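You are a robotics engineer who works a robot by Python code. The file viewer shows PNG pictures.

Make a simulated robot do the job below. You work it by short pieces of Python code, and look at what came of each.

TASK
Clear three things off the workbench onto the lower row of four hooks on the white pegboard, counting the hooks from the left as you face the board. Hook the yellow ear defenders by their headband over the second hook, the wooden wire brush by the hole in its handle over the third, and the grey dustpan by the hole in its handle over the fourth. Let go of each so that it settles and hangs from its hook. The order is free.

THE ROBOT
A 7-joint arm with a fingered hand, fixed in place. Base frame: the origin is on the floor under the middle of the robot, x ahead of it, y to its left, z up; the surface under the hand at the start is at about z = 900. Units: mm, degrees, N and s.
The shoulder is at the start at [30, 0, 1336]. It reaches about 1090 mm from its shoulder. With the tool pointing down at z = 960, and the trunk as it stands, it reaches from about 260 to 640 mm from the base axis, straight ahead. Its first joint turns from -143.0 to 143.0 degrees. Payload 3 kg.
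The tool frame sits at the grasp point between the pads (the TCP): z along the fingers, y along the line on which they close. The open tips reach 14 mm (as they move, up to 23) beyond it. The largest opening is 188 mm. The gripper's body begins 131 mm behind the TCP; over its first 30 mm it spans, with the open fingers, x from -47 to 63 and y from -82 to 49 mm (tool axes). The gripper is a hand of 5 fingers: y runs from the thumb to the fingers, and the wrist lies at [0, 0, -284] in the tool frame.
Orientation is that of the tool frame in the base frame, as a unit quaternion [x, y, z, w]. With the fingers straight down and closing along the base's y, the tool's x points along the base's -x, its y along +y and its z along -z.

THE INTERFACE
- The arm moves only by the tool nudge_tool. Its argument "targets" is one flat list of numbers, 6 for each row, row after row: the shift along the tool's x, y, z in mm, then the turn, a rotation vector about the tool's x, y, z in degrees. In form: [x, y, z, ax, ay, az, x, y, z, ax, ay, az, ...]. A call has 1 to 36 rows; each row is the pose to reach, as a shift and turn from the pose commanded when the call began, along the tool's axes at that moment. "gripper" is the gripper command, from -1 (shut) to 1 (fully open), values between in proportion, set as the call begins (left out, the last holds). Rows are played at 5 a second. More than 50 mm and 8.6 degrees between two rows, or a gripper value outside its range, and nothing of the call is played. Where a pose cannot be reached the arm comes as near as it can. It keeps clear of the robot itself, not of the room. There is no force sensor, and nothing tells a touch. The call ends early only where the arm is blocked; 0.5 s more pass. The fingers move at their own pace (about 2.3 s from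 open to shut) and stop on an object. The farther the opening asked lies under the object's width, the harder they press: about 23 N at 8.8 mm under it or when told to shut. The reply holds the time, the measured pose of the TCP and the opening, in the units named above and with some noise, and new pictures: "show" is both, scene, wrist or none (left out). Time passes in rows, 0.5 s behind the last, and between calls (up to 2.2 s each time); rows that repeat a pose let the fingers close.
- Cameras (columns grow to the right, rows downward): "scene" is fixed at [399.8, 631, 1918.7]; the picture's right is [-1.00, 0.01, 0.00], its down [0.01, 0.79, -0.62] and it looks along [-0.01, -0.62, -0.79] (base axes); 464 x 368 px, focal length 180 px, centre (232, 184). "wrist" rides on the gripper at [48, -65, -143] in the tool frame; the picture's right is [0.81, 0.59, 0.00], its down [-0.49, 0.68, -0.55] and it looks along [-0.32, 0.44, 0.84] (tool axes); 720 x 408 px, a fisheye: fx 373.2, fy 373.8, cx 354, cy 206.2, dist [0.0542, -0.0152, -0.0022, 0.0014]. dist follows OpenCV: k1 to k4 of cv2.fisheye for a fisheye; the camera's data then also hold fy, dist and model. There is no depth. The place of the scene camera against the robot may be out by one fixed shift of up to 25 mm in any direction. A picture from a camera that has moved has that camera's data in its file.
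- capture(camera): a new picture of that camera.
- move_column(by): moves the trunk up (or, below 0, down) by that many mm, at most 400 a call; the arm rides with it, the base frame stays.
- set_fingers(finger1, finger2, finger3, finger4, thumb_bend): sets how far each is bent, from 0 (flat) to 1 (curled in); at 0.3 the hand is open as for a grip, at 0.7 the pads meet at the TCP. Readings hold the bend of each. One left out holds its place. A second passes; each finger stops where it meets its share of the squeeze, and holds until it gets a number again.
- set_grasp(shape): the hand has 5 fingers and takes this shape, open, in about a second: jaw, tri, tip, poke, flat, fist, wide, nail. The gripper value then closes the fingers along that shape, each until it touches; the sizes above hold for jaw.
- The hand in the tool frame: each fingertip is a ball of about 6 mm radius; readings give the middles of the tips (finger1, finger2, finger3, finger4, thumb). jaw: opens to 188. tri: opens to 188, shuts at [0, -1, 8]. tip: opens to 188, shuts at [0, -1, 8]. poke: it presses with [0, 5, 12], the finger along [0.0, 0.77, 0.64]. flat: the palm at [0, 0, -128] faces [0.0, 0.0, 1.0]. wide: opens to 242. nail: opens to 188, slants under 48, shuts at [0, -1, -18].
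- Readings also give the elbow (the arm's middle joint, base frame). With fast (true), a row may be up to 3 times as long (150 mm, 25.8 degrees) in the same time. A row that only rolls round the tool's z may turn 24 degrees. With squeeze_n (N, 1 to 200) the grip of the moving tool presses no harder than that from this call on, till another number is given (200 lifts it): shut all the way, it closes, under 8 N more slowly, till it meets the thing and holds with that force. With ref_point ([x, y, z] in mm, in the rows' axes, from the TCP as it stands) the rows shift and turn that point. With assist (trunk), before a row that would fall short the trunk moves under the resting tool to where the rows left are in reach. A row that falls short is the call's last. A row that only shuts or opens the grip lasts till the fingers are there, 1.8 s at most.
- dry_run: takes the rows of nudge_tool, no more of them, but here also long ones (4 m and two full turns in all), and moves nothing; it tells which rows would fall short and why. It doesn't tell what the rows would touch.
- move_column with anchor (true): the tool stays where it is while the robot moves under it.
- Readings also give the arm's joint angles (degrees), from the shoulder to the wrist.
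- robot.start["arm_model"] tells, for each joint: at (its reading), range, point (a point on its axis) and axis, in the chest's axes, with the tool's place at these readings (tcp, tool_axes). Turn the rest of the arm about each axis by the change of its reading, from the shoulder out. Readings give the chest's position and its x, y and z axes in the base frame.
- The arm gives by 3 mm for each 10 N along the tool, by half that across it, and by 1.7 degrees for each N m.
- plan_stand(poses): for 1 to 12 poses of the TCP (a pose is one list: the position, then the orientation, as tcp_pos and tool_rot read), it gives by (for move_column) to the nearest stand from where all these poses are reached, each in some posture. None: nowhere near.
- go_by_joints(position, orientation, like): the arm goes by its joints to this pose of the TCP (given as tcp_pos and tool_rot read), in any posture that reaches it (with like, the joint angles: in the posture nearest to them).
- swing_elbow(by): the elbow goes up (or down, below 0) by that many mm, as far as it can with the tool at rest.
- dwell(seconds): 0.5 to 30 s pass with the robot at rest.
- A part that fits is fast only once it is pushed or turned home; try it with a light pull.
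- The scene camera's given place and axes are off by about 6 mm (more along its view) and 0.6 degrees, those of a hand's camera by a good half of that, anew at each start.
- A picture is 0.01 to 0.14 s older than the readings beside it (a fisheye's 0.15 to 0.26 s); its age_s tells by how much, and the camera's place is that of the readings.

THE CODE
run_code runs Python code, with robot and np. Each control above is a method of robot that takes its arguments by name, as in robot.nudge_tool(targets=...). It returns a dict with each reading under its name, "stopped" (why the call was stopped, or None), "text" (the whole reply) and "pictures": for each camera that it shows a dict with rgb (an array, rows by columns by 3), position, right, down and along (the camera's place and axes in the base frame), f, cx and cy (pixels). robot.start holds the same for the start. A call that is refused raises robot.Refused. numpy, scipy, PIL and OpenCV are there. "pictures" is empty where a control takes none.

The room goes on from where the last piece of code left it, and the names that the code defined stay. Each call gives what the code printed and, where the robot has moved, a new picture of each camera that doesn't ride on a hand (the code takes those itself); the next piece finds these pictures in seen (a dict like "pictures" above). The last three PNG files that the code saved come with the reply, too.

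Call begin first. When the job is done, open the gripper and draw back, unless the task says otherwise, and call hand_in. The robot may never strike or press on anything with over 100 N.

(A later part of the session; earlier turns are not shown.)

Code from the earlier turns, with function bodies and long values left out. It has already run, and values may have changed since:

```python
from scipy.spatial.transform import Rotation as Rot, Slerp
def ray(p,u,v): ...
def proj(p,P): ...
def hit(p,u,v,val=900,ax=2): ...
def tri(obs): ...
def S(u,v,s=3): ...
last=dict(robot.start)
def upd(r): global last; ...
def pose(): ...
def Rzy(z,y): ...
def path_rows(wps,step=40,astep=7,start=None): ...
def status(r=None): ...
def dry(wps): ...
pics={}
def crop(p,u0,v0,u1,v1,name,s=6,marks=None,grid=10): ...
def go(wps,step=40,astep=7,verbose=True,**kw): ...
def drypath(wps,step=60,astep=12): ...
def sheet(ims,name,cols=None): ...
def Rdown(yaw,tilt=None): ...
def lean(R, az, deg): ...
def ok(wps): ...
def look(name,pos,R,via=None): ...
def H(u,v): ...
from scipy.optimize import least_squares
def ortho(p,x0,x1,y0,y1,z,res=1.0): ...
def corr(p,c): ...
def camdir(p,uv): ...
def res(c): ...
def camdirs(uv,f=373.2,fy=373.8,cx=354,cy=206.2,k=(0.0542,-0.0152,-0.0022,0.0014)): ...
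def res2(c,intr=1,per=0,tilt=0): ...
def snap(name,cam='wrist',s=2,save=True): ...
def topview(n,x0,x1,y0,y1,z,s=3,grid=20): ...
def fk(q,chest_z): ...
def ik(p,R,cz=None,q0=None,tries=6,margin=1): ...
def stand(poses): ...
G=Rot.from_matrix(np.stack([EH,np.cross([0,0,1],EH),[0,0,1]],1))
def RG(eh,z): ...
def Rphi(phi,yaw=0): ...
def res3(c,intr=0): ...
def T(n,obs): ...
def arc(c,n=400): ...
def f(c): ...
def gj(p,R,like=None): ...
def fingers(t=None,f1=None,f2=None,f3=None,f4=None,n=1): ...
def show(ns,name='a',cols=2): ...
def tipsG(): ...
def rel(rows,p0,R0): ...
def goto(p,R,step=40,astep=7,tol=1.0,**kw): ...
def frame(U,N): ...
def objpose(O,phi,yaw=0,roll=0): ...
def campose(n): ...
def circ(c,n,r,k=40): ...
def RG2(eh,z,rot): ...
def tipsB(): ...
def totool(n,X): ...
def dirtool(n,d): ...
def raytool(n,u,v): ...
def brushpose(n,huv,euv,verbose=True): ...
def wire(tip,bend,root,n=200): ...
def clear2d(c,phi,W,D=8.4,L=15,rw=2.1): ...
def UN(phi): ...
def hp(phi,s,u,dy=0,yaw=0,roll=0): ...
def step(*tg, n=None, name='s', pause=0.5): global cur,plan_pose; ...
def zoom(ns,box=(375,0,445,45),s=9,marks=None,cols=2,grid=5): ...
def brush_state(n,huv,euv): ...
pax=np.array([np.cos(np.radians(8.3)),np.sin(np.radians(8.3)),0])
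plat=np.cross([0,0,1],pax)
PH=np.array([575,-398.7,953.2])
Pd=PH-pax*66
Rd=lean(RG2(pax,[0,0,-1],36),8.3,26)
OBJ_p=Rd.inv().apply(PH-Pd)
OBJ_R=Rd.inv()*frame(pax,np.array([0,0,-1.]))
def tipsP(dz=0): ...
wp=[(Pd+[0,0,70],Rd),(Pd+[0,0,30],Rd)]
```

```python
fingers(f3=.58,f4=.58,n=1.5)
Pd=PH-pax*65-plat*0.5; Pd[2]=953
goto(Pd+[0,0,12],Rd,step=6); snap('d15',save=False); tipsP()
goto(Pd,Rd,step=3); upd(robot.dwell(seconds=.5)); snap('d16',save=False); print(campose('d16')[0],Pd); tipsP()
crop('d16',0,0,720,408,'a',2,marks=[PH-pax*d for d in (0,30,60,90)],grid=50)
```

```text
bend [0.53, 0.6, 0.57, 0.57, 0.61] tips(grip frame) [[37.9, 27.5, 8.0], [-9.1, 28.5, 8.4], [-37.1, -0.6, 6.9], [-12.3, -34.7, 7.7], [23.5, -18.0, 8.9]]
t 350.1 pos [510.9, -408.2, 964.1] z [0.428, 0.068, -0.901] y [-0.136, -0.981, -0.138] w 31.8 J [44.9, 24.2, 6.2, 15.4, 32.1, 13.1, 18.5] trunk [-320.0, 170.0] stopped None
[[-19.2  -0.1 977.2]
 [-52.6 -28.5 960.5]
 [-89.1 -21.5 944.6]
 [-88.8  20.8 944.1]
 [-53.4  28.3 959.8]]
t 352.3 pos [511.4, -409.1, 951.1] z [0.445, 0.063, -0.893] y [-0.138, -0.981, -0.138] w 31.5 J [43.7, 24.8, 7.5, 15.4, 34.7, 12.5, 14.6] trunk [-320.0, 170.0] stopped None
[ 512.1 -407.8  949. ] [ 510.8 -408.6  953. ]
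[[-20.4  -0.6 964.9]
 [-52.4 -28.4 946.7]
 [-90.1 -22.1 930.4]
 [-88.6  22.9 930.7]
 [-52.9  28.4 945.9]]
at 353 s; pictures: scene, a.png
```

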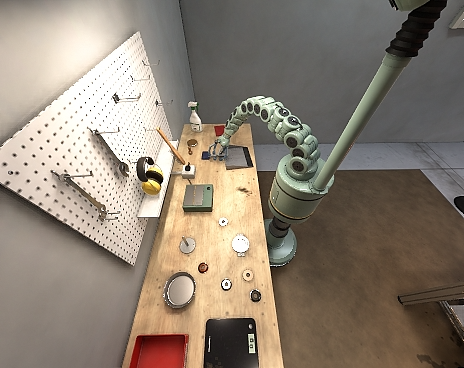

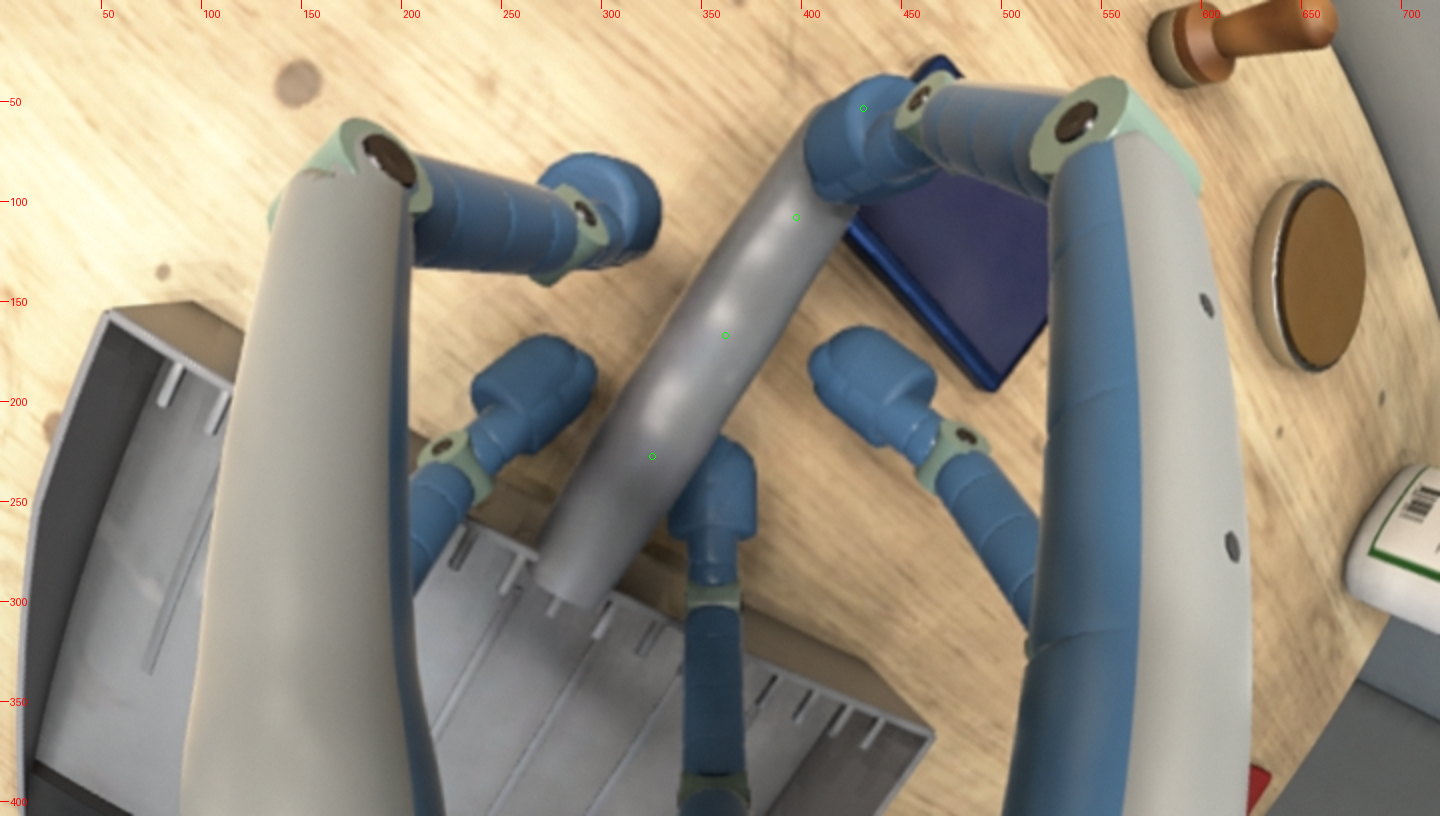

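```python
def rmove(dp,R1=None,n=None):
    # relative to the commanded pose
    t,R=pose(); dp=np.array(dp,float); rv=np.zeros(3) if R1 is None else np.degrees((R.inv()*R1*R).as_rotvec())
    n=n or max(1,int(np.ceil(max(np.linalg.norm(dp)/4,np.linalg.norm(rv)/2))))
    rows=[]
    for i in range(1,n+1): rows+=list(R.inv().apply(dp)*i/n)+list(rv*i/n)
    r=upd(robot.nudge_tool(targets=[float(a) for a in rows]))
    if r['stopped'] or 'out of reach' in r['text']: print('!!!',r['text'])
    return r
rmove([0,0,12]); fingers(f1=.578,n=1.5)
Rd=lean(RG2(pax,[0,0,-1],33),8.3,26); Pd=PH-pax*70; Pd[2]=957
upd(robot.dwell(seconds=.5)); snap('d17',save=False); t,R=campose('d17'); print(t)
rmove(Pd+[0,0,3]-t,Rd*R.inv()); upd(robot.dwell(seconds=.7)); snap('d18',save=False); print(campose('d18')[0],Pd); tipsP()
crop('d18',0,0,720,408,'a',2,marks=[PH-pax*d for d in (0,30,60,90)],grid=50)
```

```text
bend [0.57, 0.6, 0.57, 0.57, 0.61] tips(grip frame) [[29.8, 22.1, 8.2], [-9.1, 28.5, 8.4], [-37.1, -0.0, 7.4], [-11.7, -34.8, 8.1], [23.5, -18.0, 8.9]]
[ 511.6 -408.1  961.9]
[ 504.8 -407.   959.9] [ 505.7 -408.8  957. ]
[[-35.   -2.2 970.6]
 [-60.9 -28.8 956.8]
 [-96.5 -20.1 940.9]
 [-94.1  22.9 941.5]
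 [-58.9  28.  957.4]]
at 357 s; pictures: scene, a.png
```

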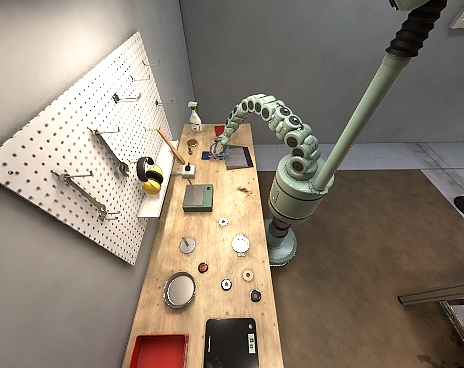

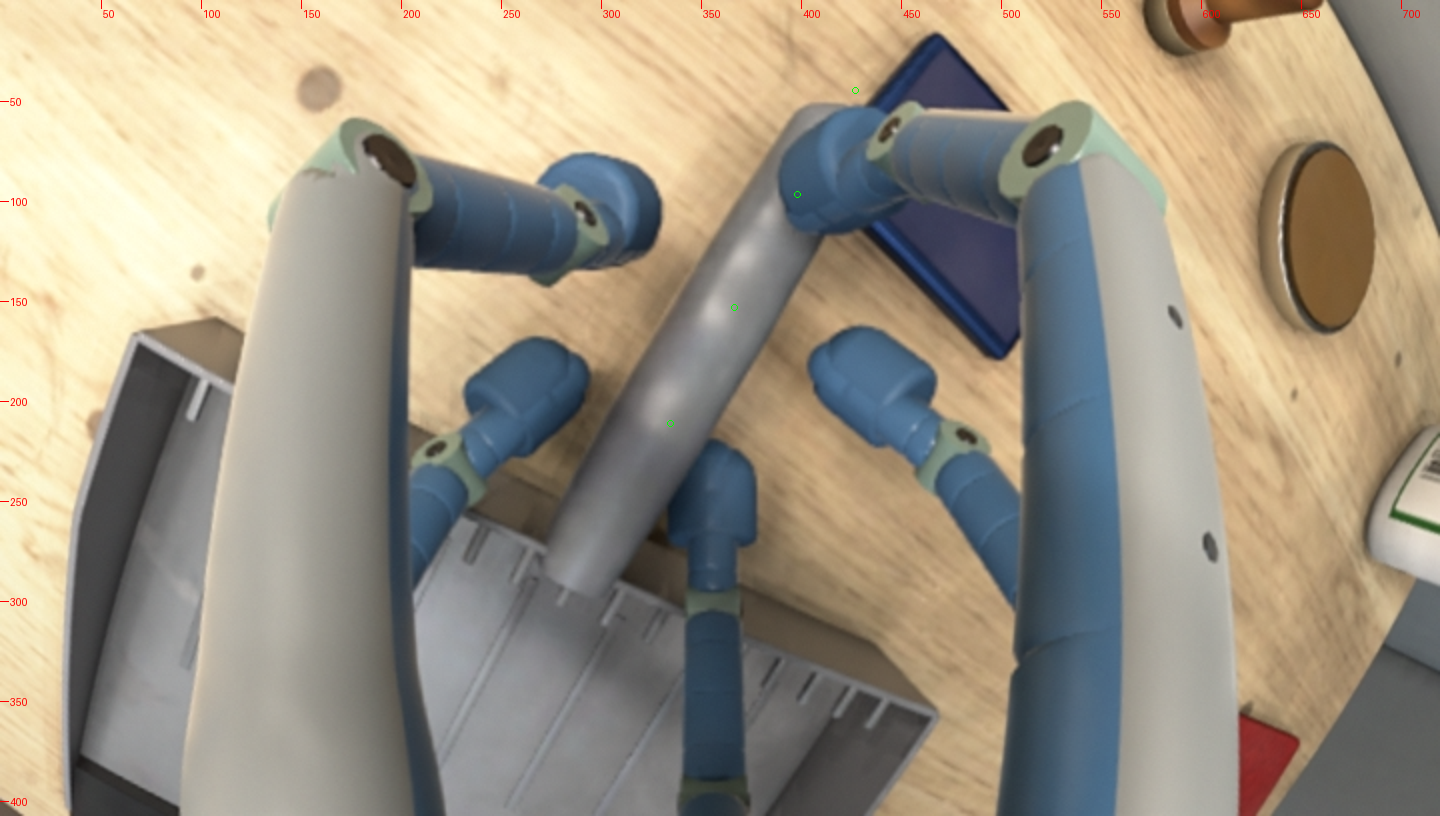

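```python
for n,a,b in (('d14',(94,134),(456.5,323.5)),('d16',(53,155.5),(466,367)),('d18',(66.5,166),(468.5,357))):
    A=hit(pics[n],*a,945.5); B=hit(pics[n],*b,945.5); m=(A+B)/2
    print(n,A,B,np.linalg.norm(A-B),'wall along',(m-PH)@pax,'lat',(m-PH)@plat,'heading',np.degrees(np.arctan2(*(A-B)[[1,0]]))-90)
for nm,uv,az in (('f4 joint',(218,224),-108),('f3 joint',(356,301),180),('f2 joint',(483,218),108)):
    o,d=raytool('d18',*uv); o=G.inv().apply(o); d=G.inv().apply(d); e=np.array([np.cos(np.radians(az)),np.sin(np.radians(az)),0]); nn=np.cross([0,0,1],e)
    if az!=180:
        s=((6*np.sign(o@nn))-o@nn)/(d@nn); X=o+d*s; print(nm,X@e,X[2]); t,R=campose('d18'); Xw=t+R.apply(G.apply(e*(X@e)+[0,0,X[2]])); print((Xw-PH)@pax,(Xw-PH)@plat,Xw[2])
```

```text
d14 [ 442.6 -295.4  945.5] [ 480.1 -536.5  945.5] 243.9944753853882 wall along -114.94320807584401 lat -0.630062589863563 heading 8.86138379952827
d16 [ 435.5 -297.5  945.5] [ 469.2 -536.   945.5] 240.84440408502107 wall along -123.9482006029864 lat -0.15918043608140664 heading 8.05231623504146
d18 [ 427.3 -295.5  945.5] [ 460.7 -538.2  945.5] 244.90525273748773 wall along -132.25224744239353 lat 0.9543761774079087 heading 7.8206374104573655
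f4 joint 59.50960482898335 -19.63442203282861
-120.88961236971915 39.30122444251391 957.6976459180006
f2 joint 54.56602560645947 -18.82057742393046
-66.08186542022318 -50.89948656546386 982.8677348616152
at 357 s; pictures: none, as the robot has not moved
```

```python
PH=PH-pax*(132.25-114.5)+plat*0.6
rmove([0,0,14]); fingers(f1=.6,f3=.59,f4=.59,n=2)
Pd=PH-pax*67; Pd[2]=957.5
upd(robot.dwell(seconds=.5)); snap('d17',save=False); t,R=campose('d17')
rmove(Pd+[0,0,14]-t,Rd*R.inv()); upd(robot.dwell(seconds=.7)); snap('d19',save=False); t,R=campose('d19'); print(t)
rmove(Pd+[0,0,1]-t,Rd*R.inv()); upd(robot.dwell(seconds=.7)); snap('d20',save=False); print(campose('d20')[0],Pd); tipsP()
crop('d20',0,0,720,408,'a',2,marks=[PH-pax*d for d in (0,30,60,90)],grid=50)
```

```text
bend [0.6, 0.6, 0.59, 0.59, 0.61] tips(grip frame) [[24.1, 17.3, 6.7], [-9.1, 28.5, 8.4], [-32.2, -0.2, 7.6], [-10.0, -31.6, 7.3], [23.5, -18.0, 8.9]]
[ 491.4 -409.9  972. ]
[ 492.3 -410.6  959.9] [ 491.1 -410.3  957.5]
[[-37.9  -1.  966.5]
 [-56.7 -28.4 956.5]
 [-88.9 -17.1 942. ]
 [-87.2  21.4 942.6]
 [-54.7  28.3 956.9]]
at 364 s; pictures: scene, a.png
```

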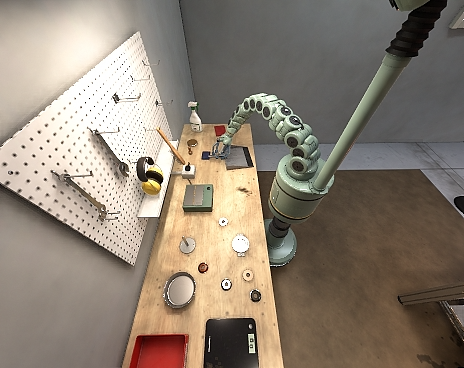

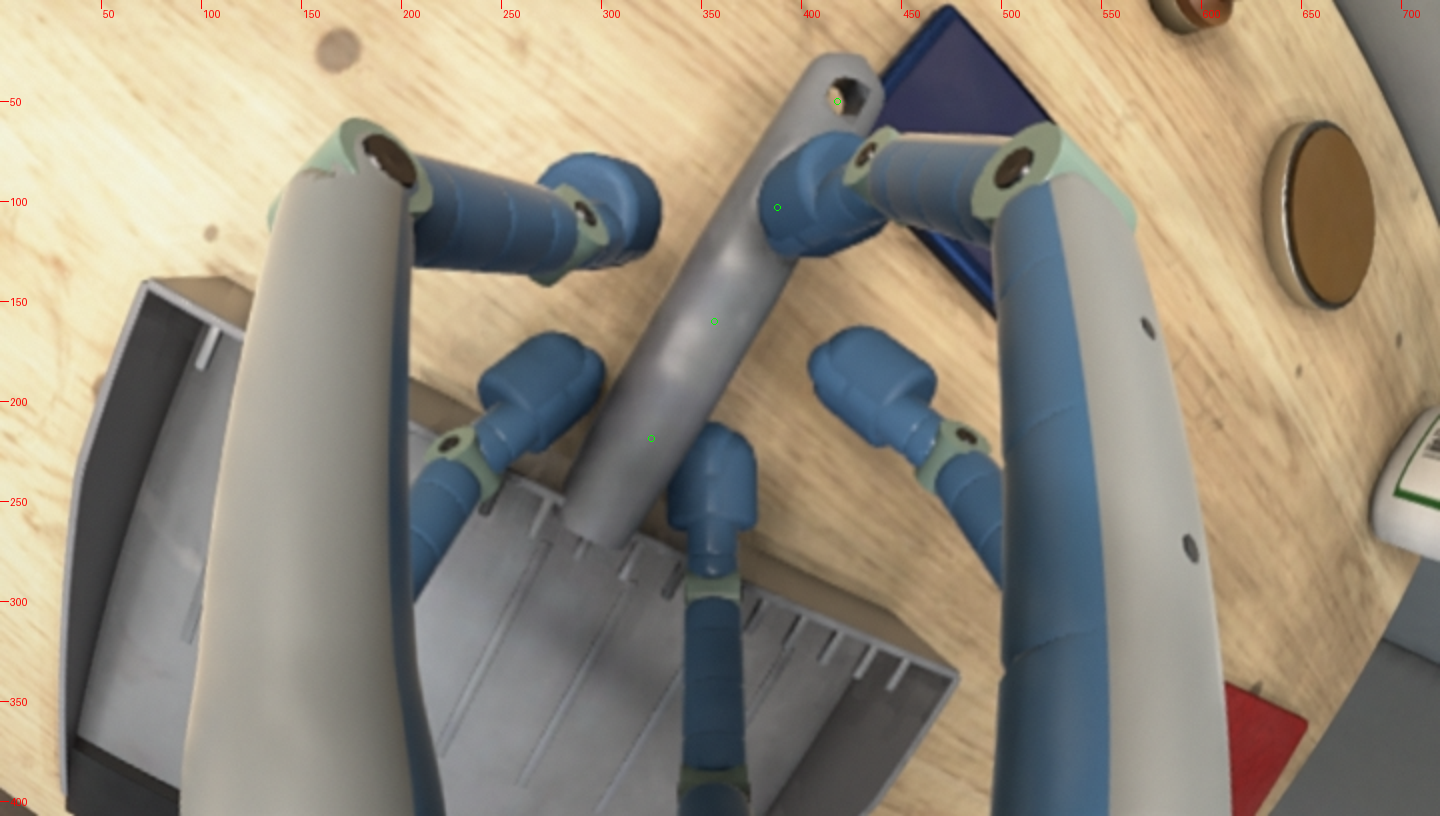

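```python
rmove([0,0,-2.5]); upd(robot.dwell(seconds=.7)); snap('d21',save=False); print(campose('d21')[0]); tipsP()
fingers(t=.76,f2=.76,f3=.76,f4=.76,n=2); snap('d22',save=False); tipsP()
rmove([0,0,35],n=8); upd(robot.dwell(seconds=.5)); snap('d23',save=False); print(tipsG())
upd(robot.dwell(seconds=3)); snap('d24',save=False); print(tipsG())
show(['d21','d22','d23','d24'])
```

```text
[ 492.5 -408.4  958.5]
[[-34.5  -1.3 963.5]
 [-54.2 -29.3 954.7]
 [-85.5 -18.6 939.3]
 [-84.6  20.5 940.5]
 [-52.2  27.4 954.8]]
bend [0.6, 0.67, 0.6, 0.63, 0.66] tips(grip frame) [[24.7, 17.7, 6.8], [-5.6, 15.2, 4.3], [-27.6, 0.0, 10.6], [-6.6, -22.2, 5.9], [12.6, -8.8, 8.6]]
[[-36.   -0.8 964.8]
 [-61.  -15.4 955.3]
 [-82.2 -14.7 937.8]
 [-79.4  15.3 944.4]
 [-57.2  14.7 952.3]]
[[25.6, 17.7, 8.8], [-4.5, 14.3, 3.4], [-29.5, 0.3, 10.8], [-6.7, -21.2, 6.4], [12.5, -8.3, 7.0]]
[[23.4, 18.1, 7.4], [-4.5, 14.3, 3.4], [-29.5, 0.3, 10.8], [-6.7, -21.2, 6.4], [12.5, -8.3, 7.0]]
at 373 s; pictures: scene, a.png
```

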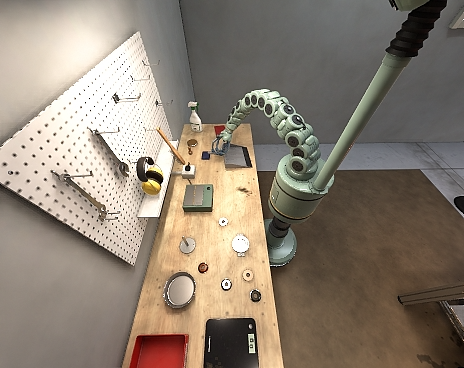

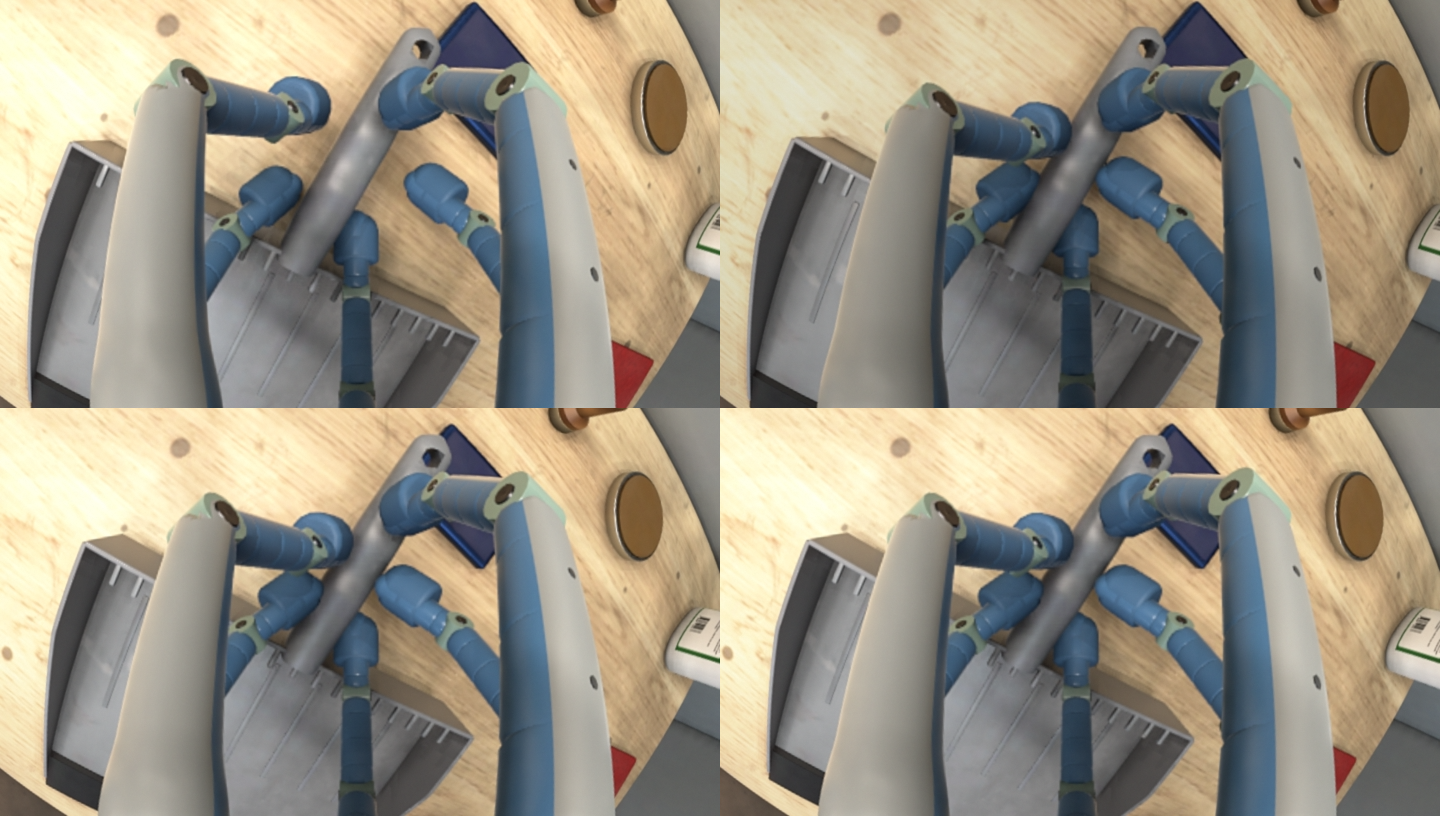

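```python
def multi(n,pts,r=14,s=10):
    return [crop(n,int(u)-r,max(int(v)-r,0),int(u)+r,max(int(v)-r,0)+2*r,None,s,grid=5) for u,v in pts]
sheet(multi('d21',[(422,48),(71,142),(479,340),(36,372),(110,141)])+multi('d24',[(432,50),(85,133),(473,330),(47,373),(120,128)]),'a',5)
```

```text
at 373 s; pictures: a.png
```

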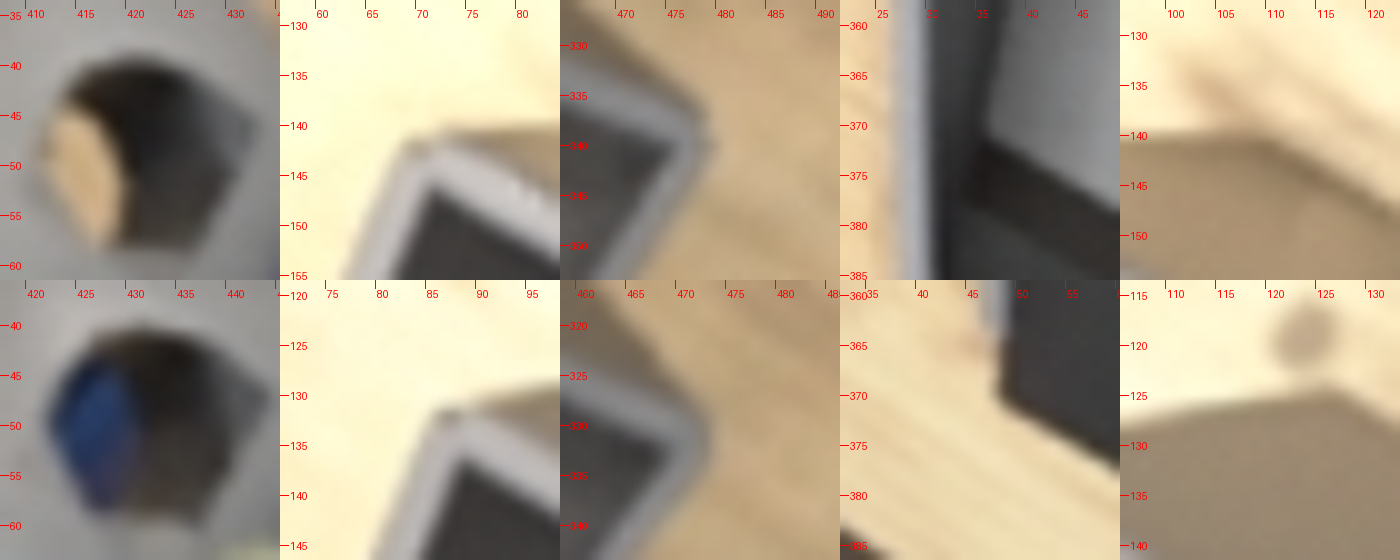

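```python
pr=pics['d21']
refuv={'hole':(421.8,49.2),'cornerR':(433.2,45.8),'inL':(71.5,145.8),'inR':(475.2,340),'band':(36.3,370.8),'botL':(110.5,140)}
refz={'hole':959,'cornerR':959,'inL':945.5,'inR':945.5,'band':903,'botL':900}
Wp={k:hit(pr,*refuv[k],refz[k]) for k in refuv}
for k in Wp: print(k,Wp[k])
lv=Wp['inL']-Wp['inR']; print(np.linalg.norm(lv)); pax2=np.cross(lv,[0,0,1]); pax2/=np.linalg.norm(pax2); print(np.degrees(np.arctan2(pax2[1],pax2[0])))
PF=frame(pax2,np.array([0,0,-1.])); PO=Wp['hole']*[1,1,0]+[0,0,953.2]
MODEL={k:PF.inv().apply(Wp[k]-PO) for k in Wp}
for k in MODEL: print(k,MODEL[k])
ymid=(MODEL['inL'][1]+MODEL['inR'][1])/2
MODEL['lipL']=np.array([-327,ymid-121,52.7])
def pnp(n,obs,init=None,w=None):
    t,R=campose(n); p0,R0=init or (OBJ_p,OBJ_R)
    def f(x):
        X=t+R.apply(p0+x[:3]+(Rot.from_rotvec(np.radians(x[3:]))*R0).apply(np.array([MODEL[k] for k in obs])))
        return ((proj(pics[n],X)-np.array(list(obs.values())))*np.array([(w or {}).get(k,1) for k in obs])[:,None]).ravel()
    s=least_squares(f,np.zeros(6)); p=p0+s.x[:3]; Ro=Rot.from_rotvec(np.radians(s.x[3:]))*R0
    Um=(R*Ro).apply([1,0,0])
    print(n,'hole(tool)',p,'rot vs grasp',np.degrees((GR.inv()*Ro).as_rotvec()),'hole(world)',t+R.apply(p),'phi %.1f'%np.degrees(np.arctan2(np.hypot(Um[0],Um[1]),Um[2])),'lip z',(t+R.apply(p+Ro.apply([[-327,-121,52.7],[-327,121,52.7]])))[:,2],'res',s.fun)
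    return p,Ro
GP=totool('d21',PO); GR=campose('d21')[1].inv()*PF; OBJ_p,OBJ_R=GP,GR; print(GP)
pnp('d24',{'hole':(432.7,50.6),'cornerR':(444.4,47.2),'inL':(88.7,136.3),'inR':(469.7,332.2),'botL':(126.5,123.8),'lipL':(48,370.5)},w={'lipL':.4})
```

```text
hole [ 555.8 -398.2  959. ]
cornerR [ 561.1 -401.4  959. ]
inL [ 425.9 -295.1  945.5]
inR [ 459.5 -533.5  945.5]
band [ 256.2 -319.1  903. ]
botL [ 428.5 -295.3  900. ]
240.78552785215803
8.008621553551478
hole [ 0.   0.  -5.8]
cornerR [ 4.8  3.9 -5.8]
inL [-114.2 -120.2    7.7]
inR [-114.2  120.5    7.7]
band [-285.6 -120.1   50.2]
botL [-111.7 -119.7   53.2]
[ 51.1 -20.7  33.2]
d24 hole(tool) [ 55.3 -18.2  31.1] rot vs grasp [-0.1  6.6  1.1] hole(world) [ 558.7 -402.8  988.1] phi 83.6 lip z [899.6 898.8] res [-0.1  0.1  0.1  0.2 -0.5 -0.5  0.2 -0.3  0.3  0.6  0.1 -0.3]
at 373 s; pictures: none, as the robot has not moved
```

```python
OBJ_p,OBJ_R=pnp('d24',{'hole':(432.7,50.6),'cornerR':(444.4,47.2),'inL':(88.7,136.3),'inR':(469.7,332.2),'botL':(126.5,123.8),'lipL':(48,370.5)},w={'lipL':.4})
print([np.degrees((campose('d22')[1]*campose(n)[1].inv()).as_rotvec()) for n in ('d21','d23','d24')])
def onlip(phi,x,y,lift=0,yaw=8):
    a=np.radians(phi); return objpose([x,y,899.5+327*np.cos(a)+52.7*np.sin(a)+lift],phi,yaw)
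wp=[onlip(75,555,-402),onlip(65,550,-402),onlip(55,545,-402)]
if ok(wp+[onlip(55,545,-402,40)]):
    go(wp,step=8,astep=2); upd(robot.dwell(seconds=.5)); snap('d25',save=False); print(tipsG())
    rmove([0,0,25],n=6); upd(robot.dwell(seconds=.5)); snap('d26',save=False); print(tipsG())
    upd(robot.dwell(seconds=2)); snap('d27',save=False)
    show(['d24','d25','d26','d27'])
```

```text
d24 hole(tool) [ 55.3 -18.2  31.1] rot vs grasp [-0.1  6.6  1.1] hole(world) [ 558.7 -402.8  988.1] phi 83.6 lip z [899.6 898.8] res [-0.1  0.1  0.1  0.2 -0.5 -0.5  0.2 -0.3  0.3  0.6  0.1 -0.3]
[array([0.1, 0.1, 0.2]), array([0.1, 0. , 0.1]), array([-0.1, -0.2,  0. ])]
t 377.1 pos [485.9, -410.8, 1100.1] z [0.806, 0.123, -0.58] y [-0.056, -0.958, -0.281] w 13.8 J [39.8, 19.0, 28.2, 18.5, 35.9, 16.9, -14.4] trunk [-320.0, 170.0] stopped None
[[24.5, 18.8, 7.1], [-5.9, 14.8, 3.4], [-29.5, 0.3, 10.8], [-6.3, -19.9, 5.7], [11.1, -8.0, 6.5]]
[[24.5, 18.8, 7.1], [-1.3, 4.4, -0.8], [-29.6, -0.5, 11.4], [-6.0, -19.0, 5.3], [3.5, -2.8, 4.1]]
at 382 s; pictures: scene, a.png
```

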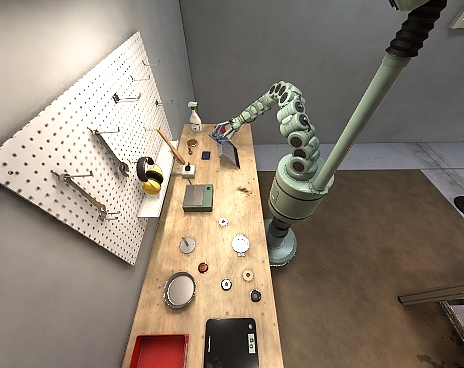

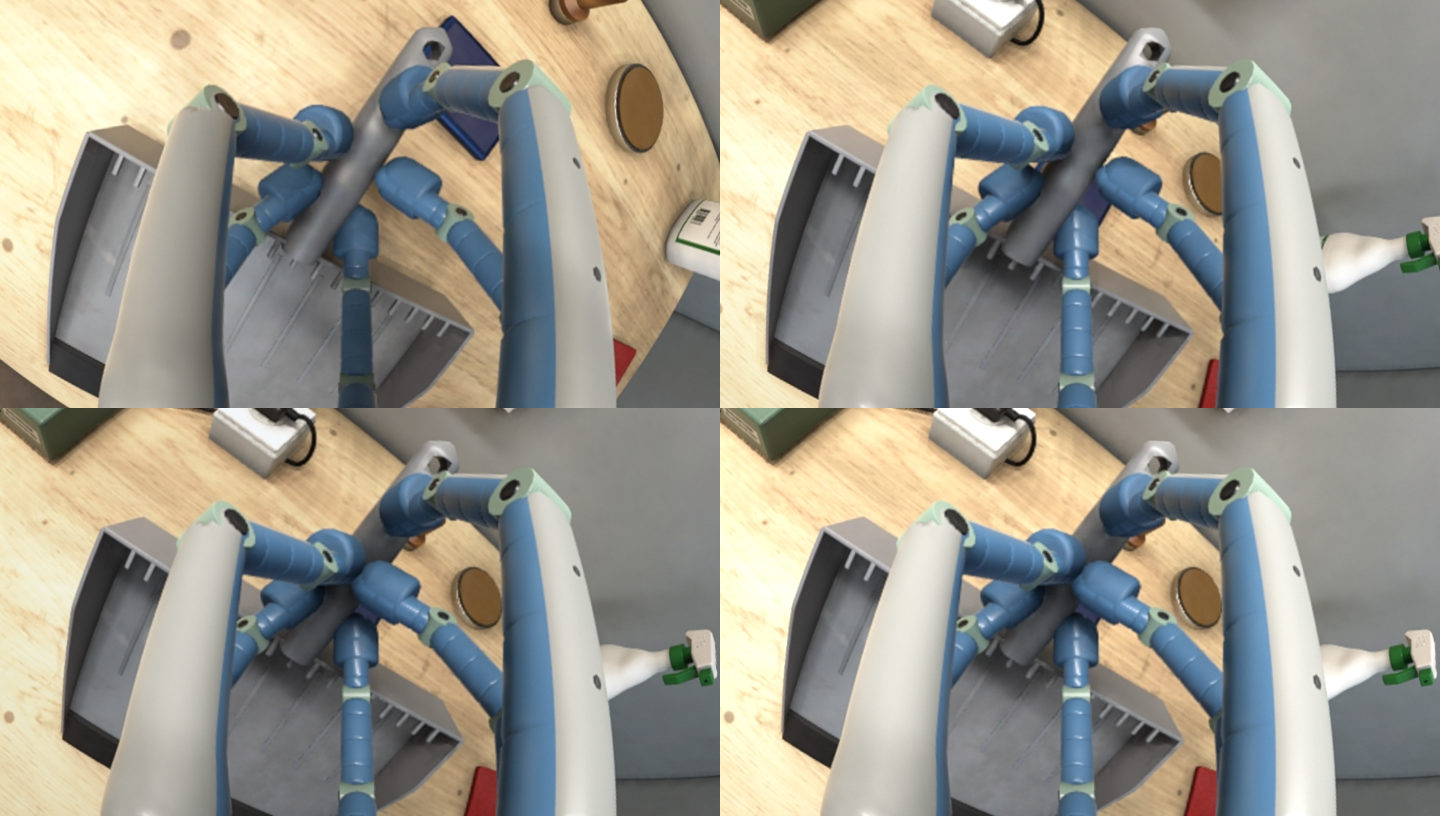

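```python
sheet(multi('d27',[(441,56),(105,121),(461,334),(63,329),(143,109)]),'a',5)
OBJ_p,OBJ_R=pnp('d27',{'hole':(441,57),'inL':(107,124),'inR':(457,335),'botL':(143,109),'lipL':(63,329)},w={'lipL':.4})
```

```text
d27 hole(tool) [ 56.1 -14.   27.5] rot vs grasp [-2.2 13.1  4. ] hole(world) [ 542.4 -407.9 1155.5] phi 48.6 lip z [899.7 899.3] res [-1.5  2.7 -2.3 -1.6  2.8 -1.   1.6 -0.6 -0.4  0.2]
at 382 s; pictures: a.png
```

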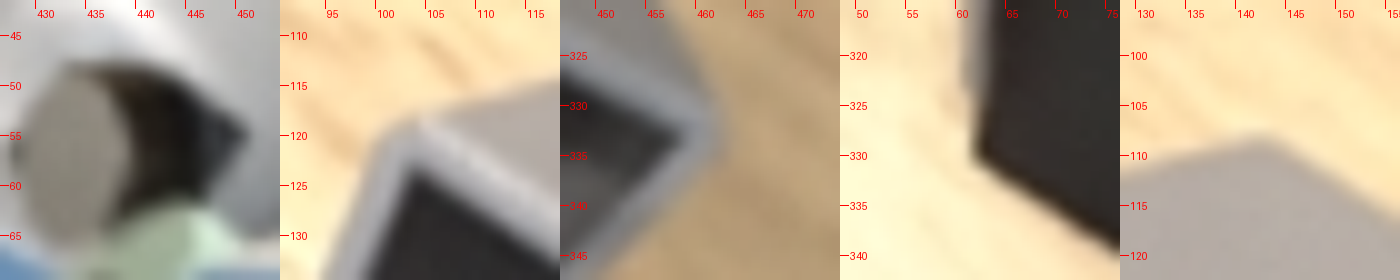

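```python
OBJ_p,OBJ_R=pnp('d27',{'hole':(438.5,58.5),'cornerR':(451.2,55),'inL':(103.4,123.5),'inR':(458.5,333.3),'botL':(142.5,107.5),'lipL':(61.8,330.2)},w={'lipL':.4})
t,R=campose('d27'); lipx=(t+R.apply(OBJ_p+OBJ_R.apply([-327,0,52.7]))); Um=(R*OBJ_R).apply([1,0,0]); yaw=np.degrees(np.arctan2(Um[1],Um[0])); print(lipx,yaw)
def aboutlip(phi,L,yaw,lift=0):
    a=np.radians(phi); h=np.array([np.cos(np.radians(yaw)),np.sin(np.radians(yaw)),0])
    O=np.array([L[0],L[1],899.5])+h*(327*np.sin(a)-52.7*np.cos(a))+[0,0,327*np.cos(a)+52.7*np.sin(a)+lift]
    return objpose(O,phi,yaw)
wp=[aboutlip(a,lipx,yaw) for a in (52,58,64,70,76)]+[aboutlip(82,lipx-[35,0,0],yaw/2),aboutlip(87,[245,-415],0)]
if ok(wp):
    go(wp,step=8,astep=2); upd(robot.dwell(seconds=.5)); snap('d28'); print(tipsG())
```

```text
d27 hole(tool) [ 55.9 -15.   26.7] rot vs grasp [-1.9 13.5  3.8] hole(world) [ 541.7 -407.  1156. ] phi 48.2 lip z [899.3 898.5] res [-0.2  0.1 -0.1  0.6 -0.7 -0.8  0.7 -0.4  0.3  0.5  0.  -0.4]
[ 333.7 -424.   898.9] 4.7190498890610515
t 388.2 pos [506.0, -414.2, 979.6] z [0.275, 0.053, -0.96] y [-0.287, -0.949, -0.135] w 13.9 J [43.3, 24.7, 4.2, 12.2, 15.7, 16.9, 46.9] trunk [-320.0, 170.0] stopped None
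[[24.5, 18.8, 7.1], [-1.3, 4.4, -0.8], [-30.2, 0.5, 11.2], [-6.0, -19.0, 5.3], [3.5, -2.8, 4.1]]
at 389 s; pictures: scene, d28.png
```

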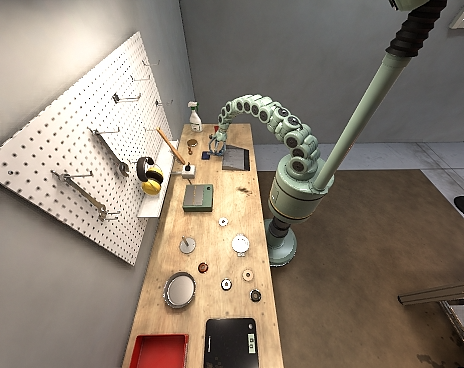

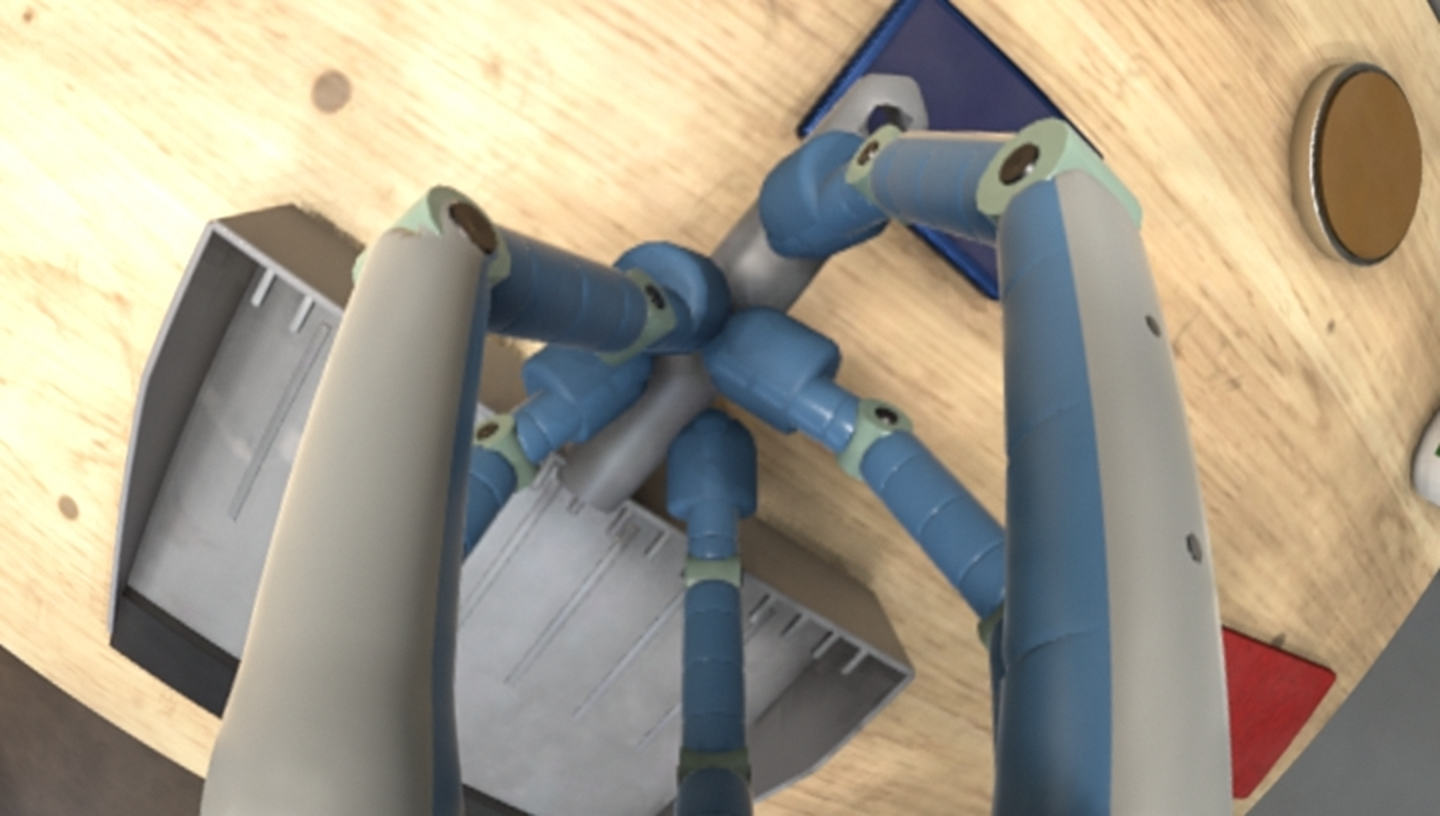

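```python
pp_,RR_=pnp('d28',{'hole':(443,62),'inL':(108,117),'inR':(452,338),'botL':(147,102),'lipL':(55,322)},w={'lipL':.4})
t,R=campose('d28'); hz=(t+R.apply(pp_))[2]
if hz>955: rmove([0,0,-(hz-953.5)],n=6)
fingers(t=.55,f2=.55,f3=.55,f4=.55,n=2)
rmove([0,0,50],n=8); fingers(t=.3,f1=.3,f2=.3,f3=.3,f4=.3,n=2); snap('d29')
```

```text
d28 hole(tool) [ 56.2 -11.5  28.1] rot vs grasp [-2.3 13.2  5.8] hole(world) [ 568.9 -419.8  966.6] phi 87.1 lip z [896.9 898.2] res [-0.8  1.8 -1.  -1.9  1.8 -0.6 -0.   0.6  0.6 -0.4]
bend [0.6, 0.55, 0.55, 0.55, 0.55] tips(grip frame) [[23.0, 17.4, 7.0], [-13.2, 41.4, 7.8], [-41.0, -0.1, 7.8], [-13.1, -38.8, 7.4], [33.0, -24.6, 7.2]]
bend [0.3, 0.3, 0.3, 0.3, 0.33] tips(grip frame) [[80.8, 58.3, 7.1], [-31.0, 95.6, 7.1], [-98.9, 0.3, 7.2], [-30.8, -95.3, 6.8], [73.3, -52.8, 9.1]]
at 396 s; pictures: scene, d29.png
```

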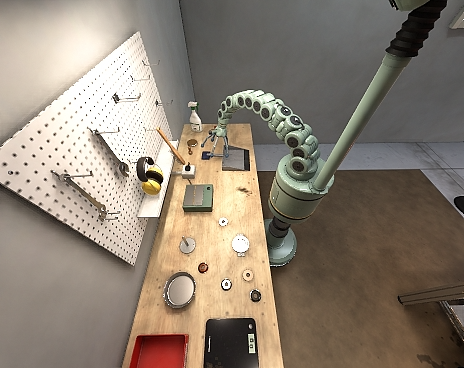

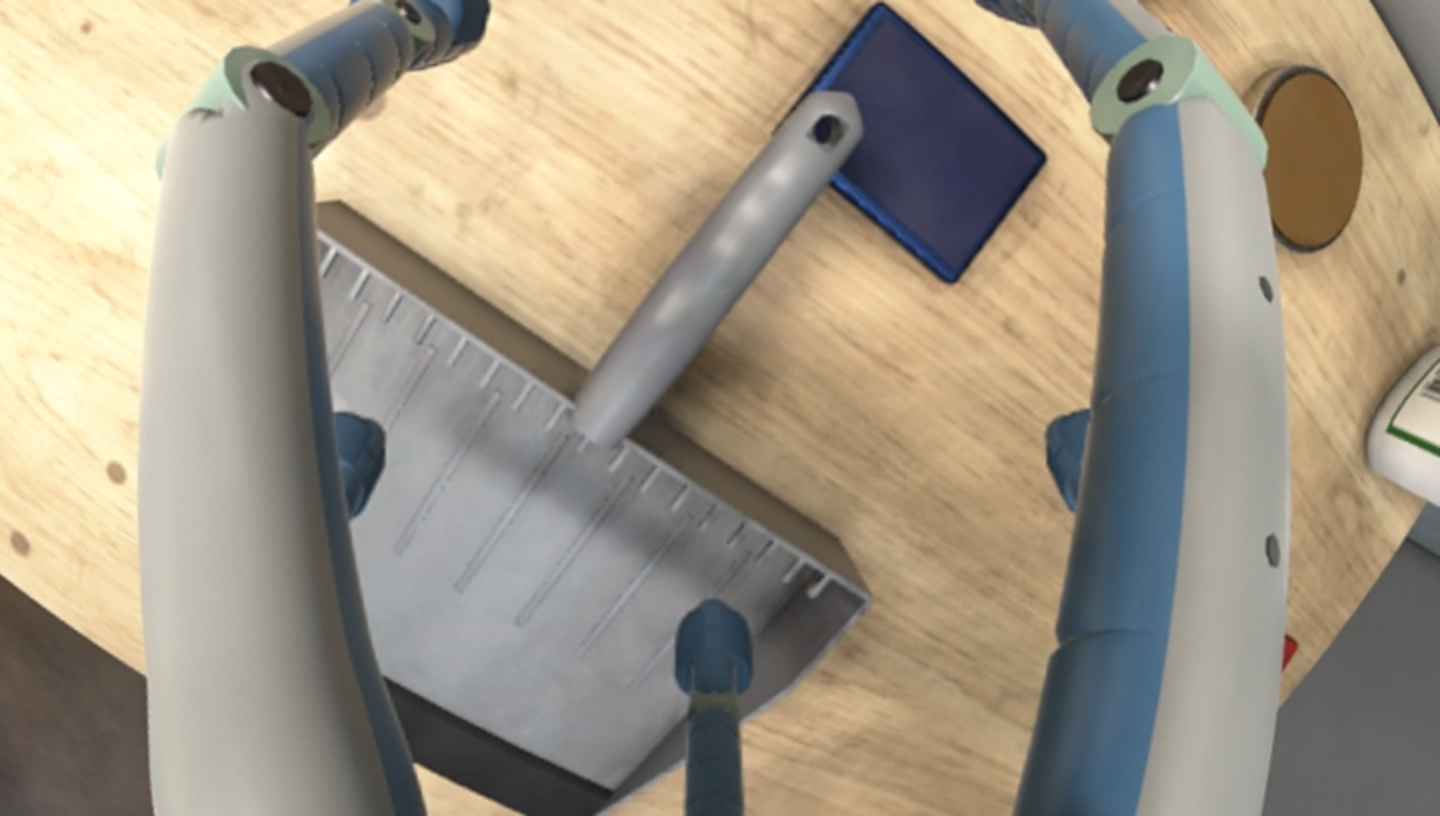

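```python
h=hit(pics['d29'],413,64.5,959); c=hit(pics['d29'],297,214,950); print(h,c)
PH=h*[1,1,0]+[0,0,953.2]; pax=(h-c)*[1,1,0]; pax/=np.linalg.norm(pax); plat=np.cross([0,0,1],pax); hd=np.degrees(np.arctan2(pax[1],pax[0])); print(hd)
Rt=lean(RG2(pax,[0,0,-1],54),hd,4); Pt=PH-pax*80; Pt[2]=954
upd(robot.set_grasp(shape='tri'))
if ok([(Pt+[0,0,50],Rt),(Pt,Rt)]):
    go([(Pt+[0,0,50],Rt)],gripper=-0.4); upd(robot.dwell(seconds=1)); goto(Pt,Rt,step=10,tol=2)
    def avg(lbl,n=4):
        A=[]
        for i in range(n): A.append(upd(robot.dwell(seconds=.5))['fingertips'])
        A=np.mean(A,0); print(lbl,'w',last['width'],'gap %.1f'%((A[1,1]+A[2,1])/2-A[4,1]),A[[1,2,4]].round(1).tolist(),last['bend'])
    upd(robot.nudge_tool(targets=[0]*6*10,gripper=-1,squeeze_n=2)); avg('2N')
    upd(robot.nudge_tool(targets=[0]*6*5,gripper=-1,squeeze_n=8)); avg('8N')
    upd(robot.nudge_tool(targets=[0]*6*5,gripper=-1,squeeze_n=200)); avg('full'); snap('t1',save=False)
    fingers(t=.58,f2=.58,f3=.58,n=1.5)
    fingers(t=.75,f2=.75,f3=.75,n=2); avg('set_fingers'); snap('t2',save=False)
    fingers(t=.75,f2=.75,f3=.75,n=1); avg('again')
    show(['t1','t2'])
```

```text
[ 571.  -418.4  959. ] [ 456.7 -413.6  950. ]
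-2.43266436944895
t 398.5 pos [491.4, -414.2, 1004.7] z [0.072, -0.005, -0.997] y [-0.038, -0.999, 0.003] w 133.2 J [44.4, 24.9, -0.7, 9.4, 3.4, 21.6, 47.8] trunk [-320.0, 170.0] stopped None
t 401.2 pos [492.3, -413.9, 953.1] z [0.072, -0.003, -0.997] y [-0.04, -0.999, 0.001] w 56.2 J [47.8, 27.0, -3.1, 8.7, 4.2, 20.4, 48.6] trunk [-320.0, 170.0] stopped None
2N w 24.1 gap 32.1 [[11.0, 14.6, 7.6], [-10.5, 15.0, 6.9], [0.4, -17.3, 7.0]] [0.07, 0.65, 0.65, 0.02, 0.65]
8N w 23.1 gap 29.7 [[9.2, 13.7, 6.6], [-10.3, 13.9, 7.2], [0.1, -15.9, 7.1]] [0.25, 0.65, 0.65, 0.17, 0.65]
full w 22.1 gap 28.8 [[8.8, 12.7, 6.8], [-8.7, 13.1, 6.4], [0.1, -15.9, 7.1]] [0.24, 0.66, 0.66, 0.16, 0.65]
bend [0.24, 0.57, 0.57, 0.16, 0.57] tips(grip frame) [[88.0, 63.6, 5.6], [-11.5, 35.9, 7.0], [-35.1, 0.3, 7.8], [-37.4, -114.9, 1.0], [29.8, -22.0, 7.8]]
bend [0.24, 0.66, 0.66, 0.16, 0.67] tips(grip frame) [[88.0, 63.6, 5.6], [-5.4, 14.5, 5.8], [-16.1, -0.0, 5.4], [-37.4, -114.9, 1.0], [14.2, -10.3, 9.1]]
set_fingers w 90.1 gap 30.6 [[8.6, 12.9, 5.8], [-9.5, 13.0, 5.4], [0.0, -17.6, 9.1]] [0.24, 0.66, 0.66, 0.16, 0.67]
bend [0.24, 0.66, 0.66, 0.2, 0.67] tips(grip frame) [[88.0, 63.6, 5.6], [-5.4, 14.5, 5.8], [-16.1, -0.0, 5.4], [-35.3, -107.0, 4.8], [13.4, -9.3, 9.1]]
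again w 90.0 gap 29.2 [[8.6, 12.9, 5.8], [-9.5, 13.0, 5.4], [0.3, -16.3, 9.1]] [0.24, 0.66, 0.66, 0.2, 0.67]
at 422 s; pictures: scene, a.png
```

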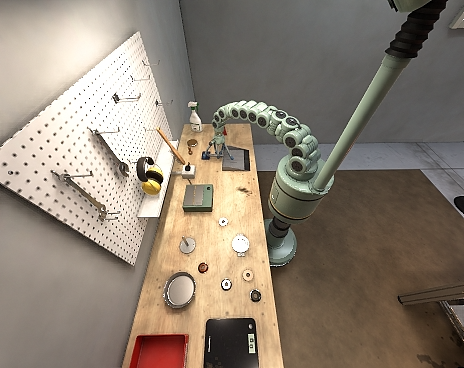

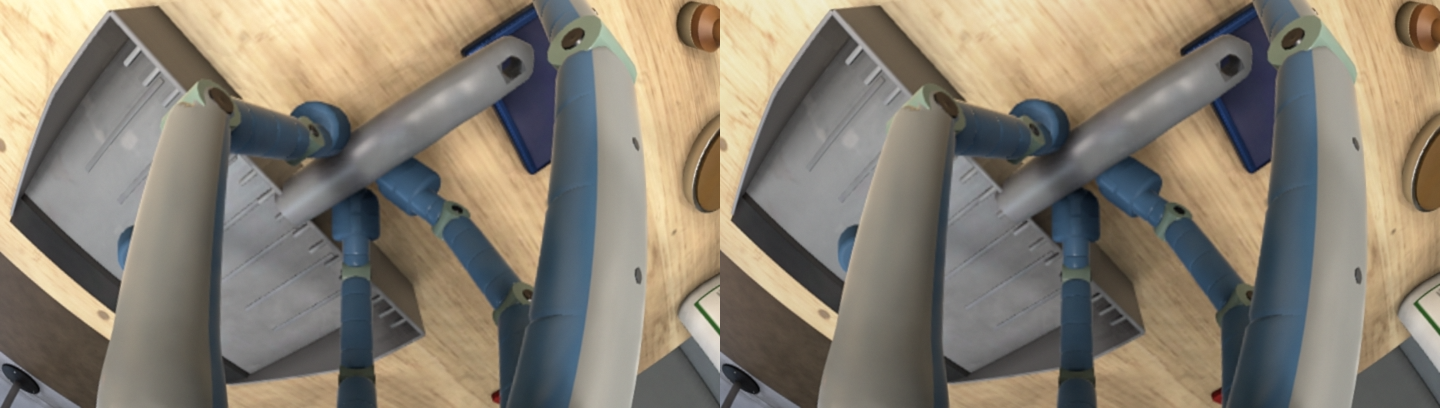

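```python
fingers(t=.54,f2=.54,f3=.54,n=1.5)
rmove([0,0,60],n=6)
Rx=lean(RG2(pax,[0,0,-1],0),hd,8); Px=PH-pax*68; Px[2]=935
fingers(t=.52,f1=.52,f2=.56,f3=.85,f4=.56,n=3)
if ok([(Px+[0,0,70],Rx),(Px,Rx)]):
    go([(Px+[0,0,70],Rx)],astep=6); goto(Px+[0,0,30],Rx,step=12,tol=2); upd(robot.dwell(seconds=.5))
    p=snap('x1',save=False); tipsP(30); print(campose('x1')[0],Px)
    crop(p,0,0,720,408,'a',2,marks=[PH-pax*d for d in (0,30,60,90)],grid=50)
```

```text
bend [0.24, 0.54, 0.54, 0.2, 0.54] tips(grip frame) [[88.0, 63.6, 5.6], [-14.6, 41.7, 6.8], [-44.4, 0.3, 7.7], [-35.3, -107.0, 4.8], [36.3, -25.9, 8.6]]
bend [0.52, 0.56, 0.85, 0.48, 0.52] tips(grip frame) [[39.0, 28.3, 7.3], [-12.3, 37.5, 8.0], [27.7, -0.3, -25.8], [-17.4, -52.9, 13.4], [40.4, -28.9, 8.3]]
t 431.5 pos [502.9, -415.9, 1004.9] z [0.141, -0.008, -0.99] y [-0.827, -0.551, -0.113] w 42.3 J [38.0, 24.2, 4.7, 10.5, 3.3, 19.8, 98.0] trunk [-320.0, 170.0] stopped None
t 433.4 pos [502.4, -416.8, 964.3] z [0.141, -0.008, -0.99] y [-0.826, -0.553, -0.113] w 42.3 J [37.5, 25.9, 5.1, 10.0, 4.3, 18.8, 96.7] trunk [-320.0, 170.0] stopped None
[[-29.  -29.4 932.3]
 [-79.7 -38.6 924.4]
 [-44.8  -0.8 963.5]
 [-80.   36.  924.7]
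 [-27.4  27.8 931.6]]
[ 502.2 -416.9  965.1] [ 503.1 -415.5  935. ]
at 434 s; pictures: scene, a.png
```

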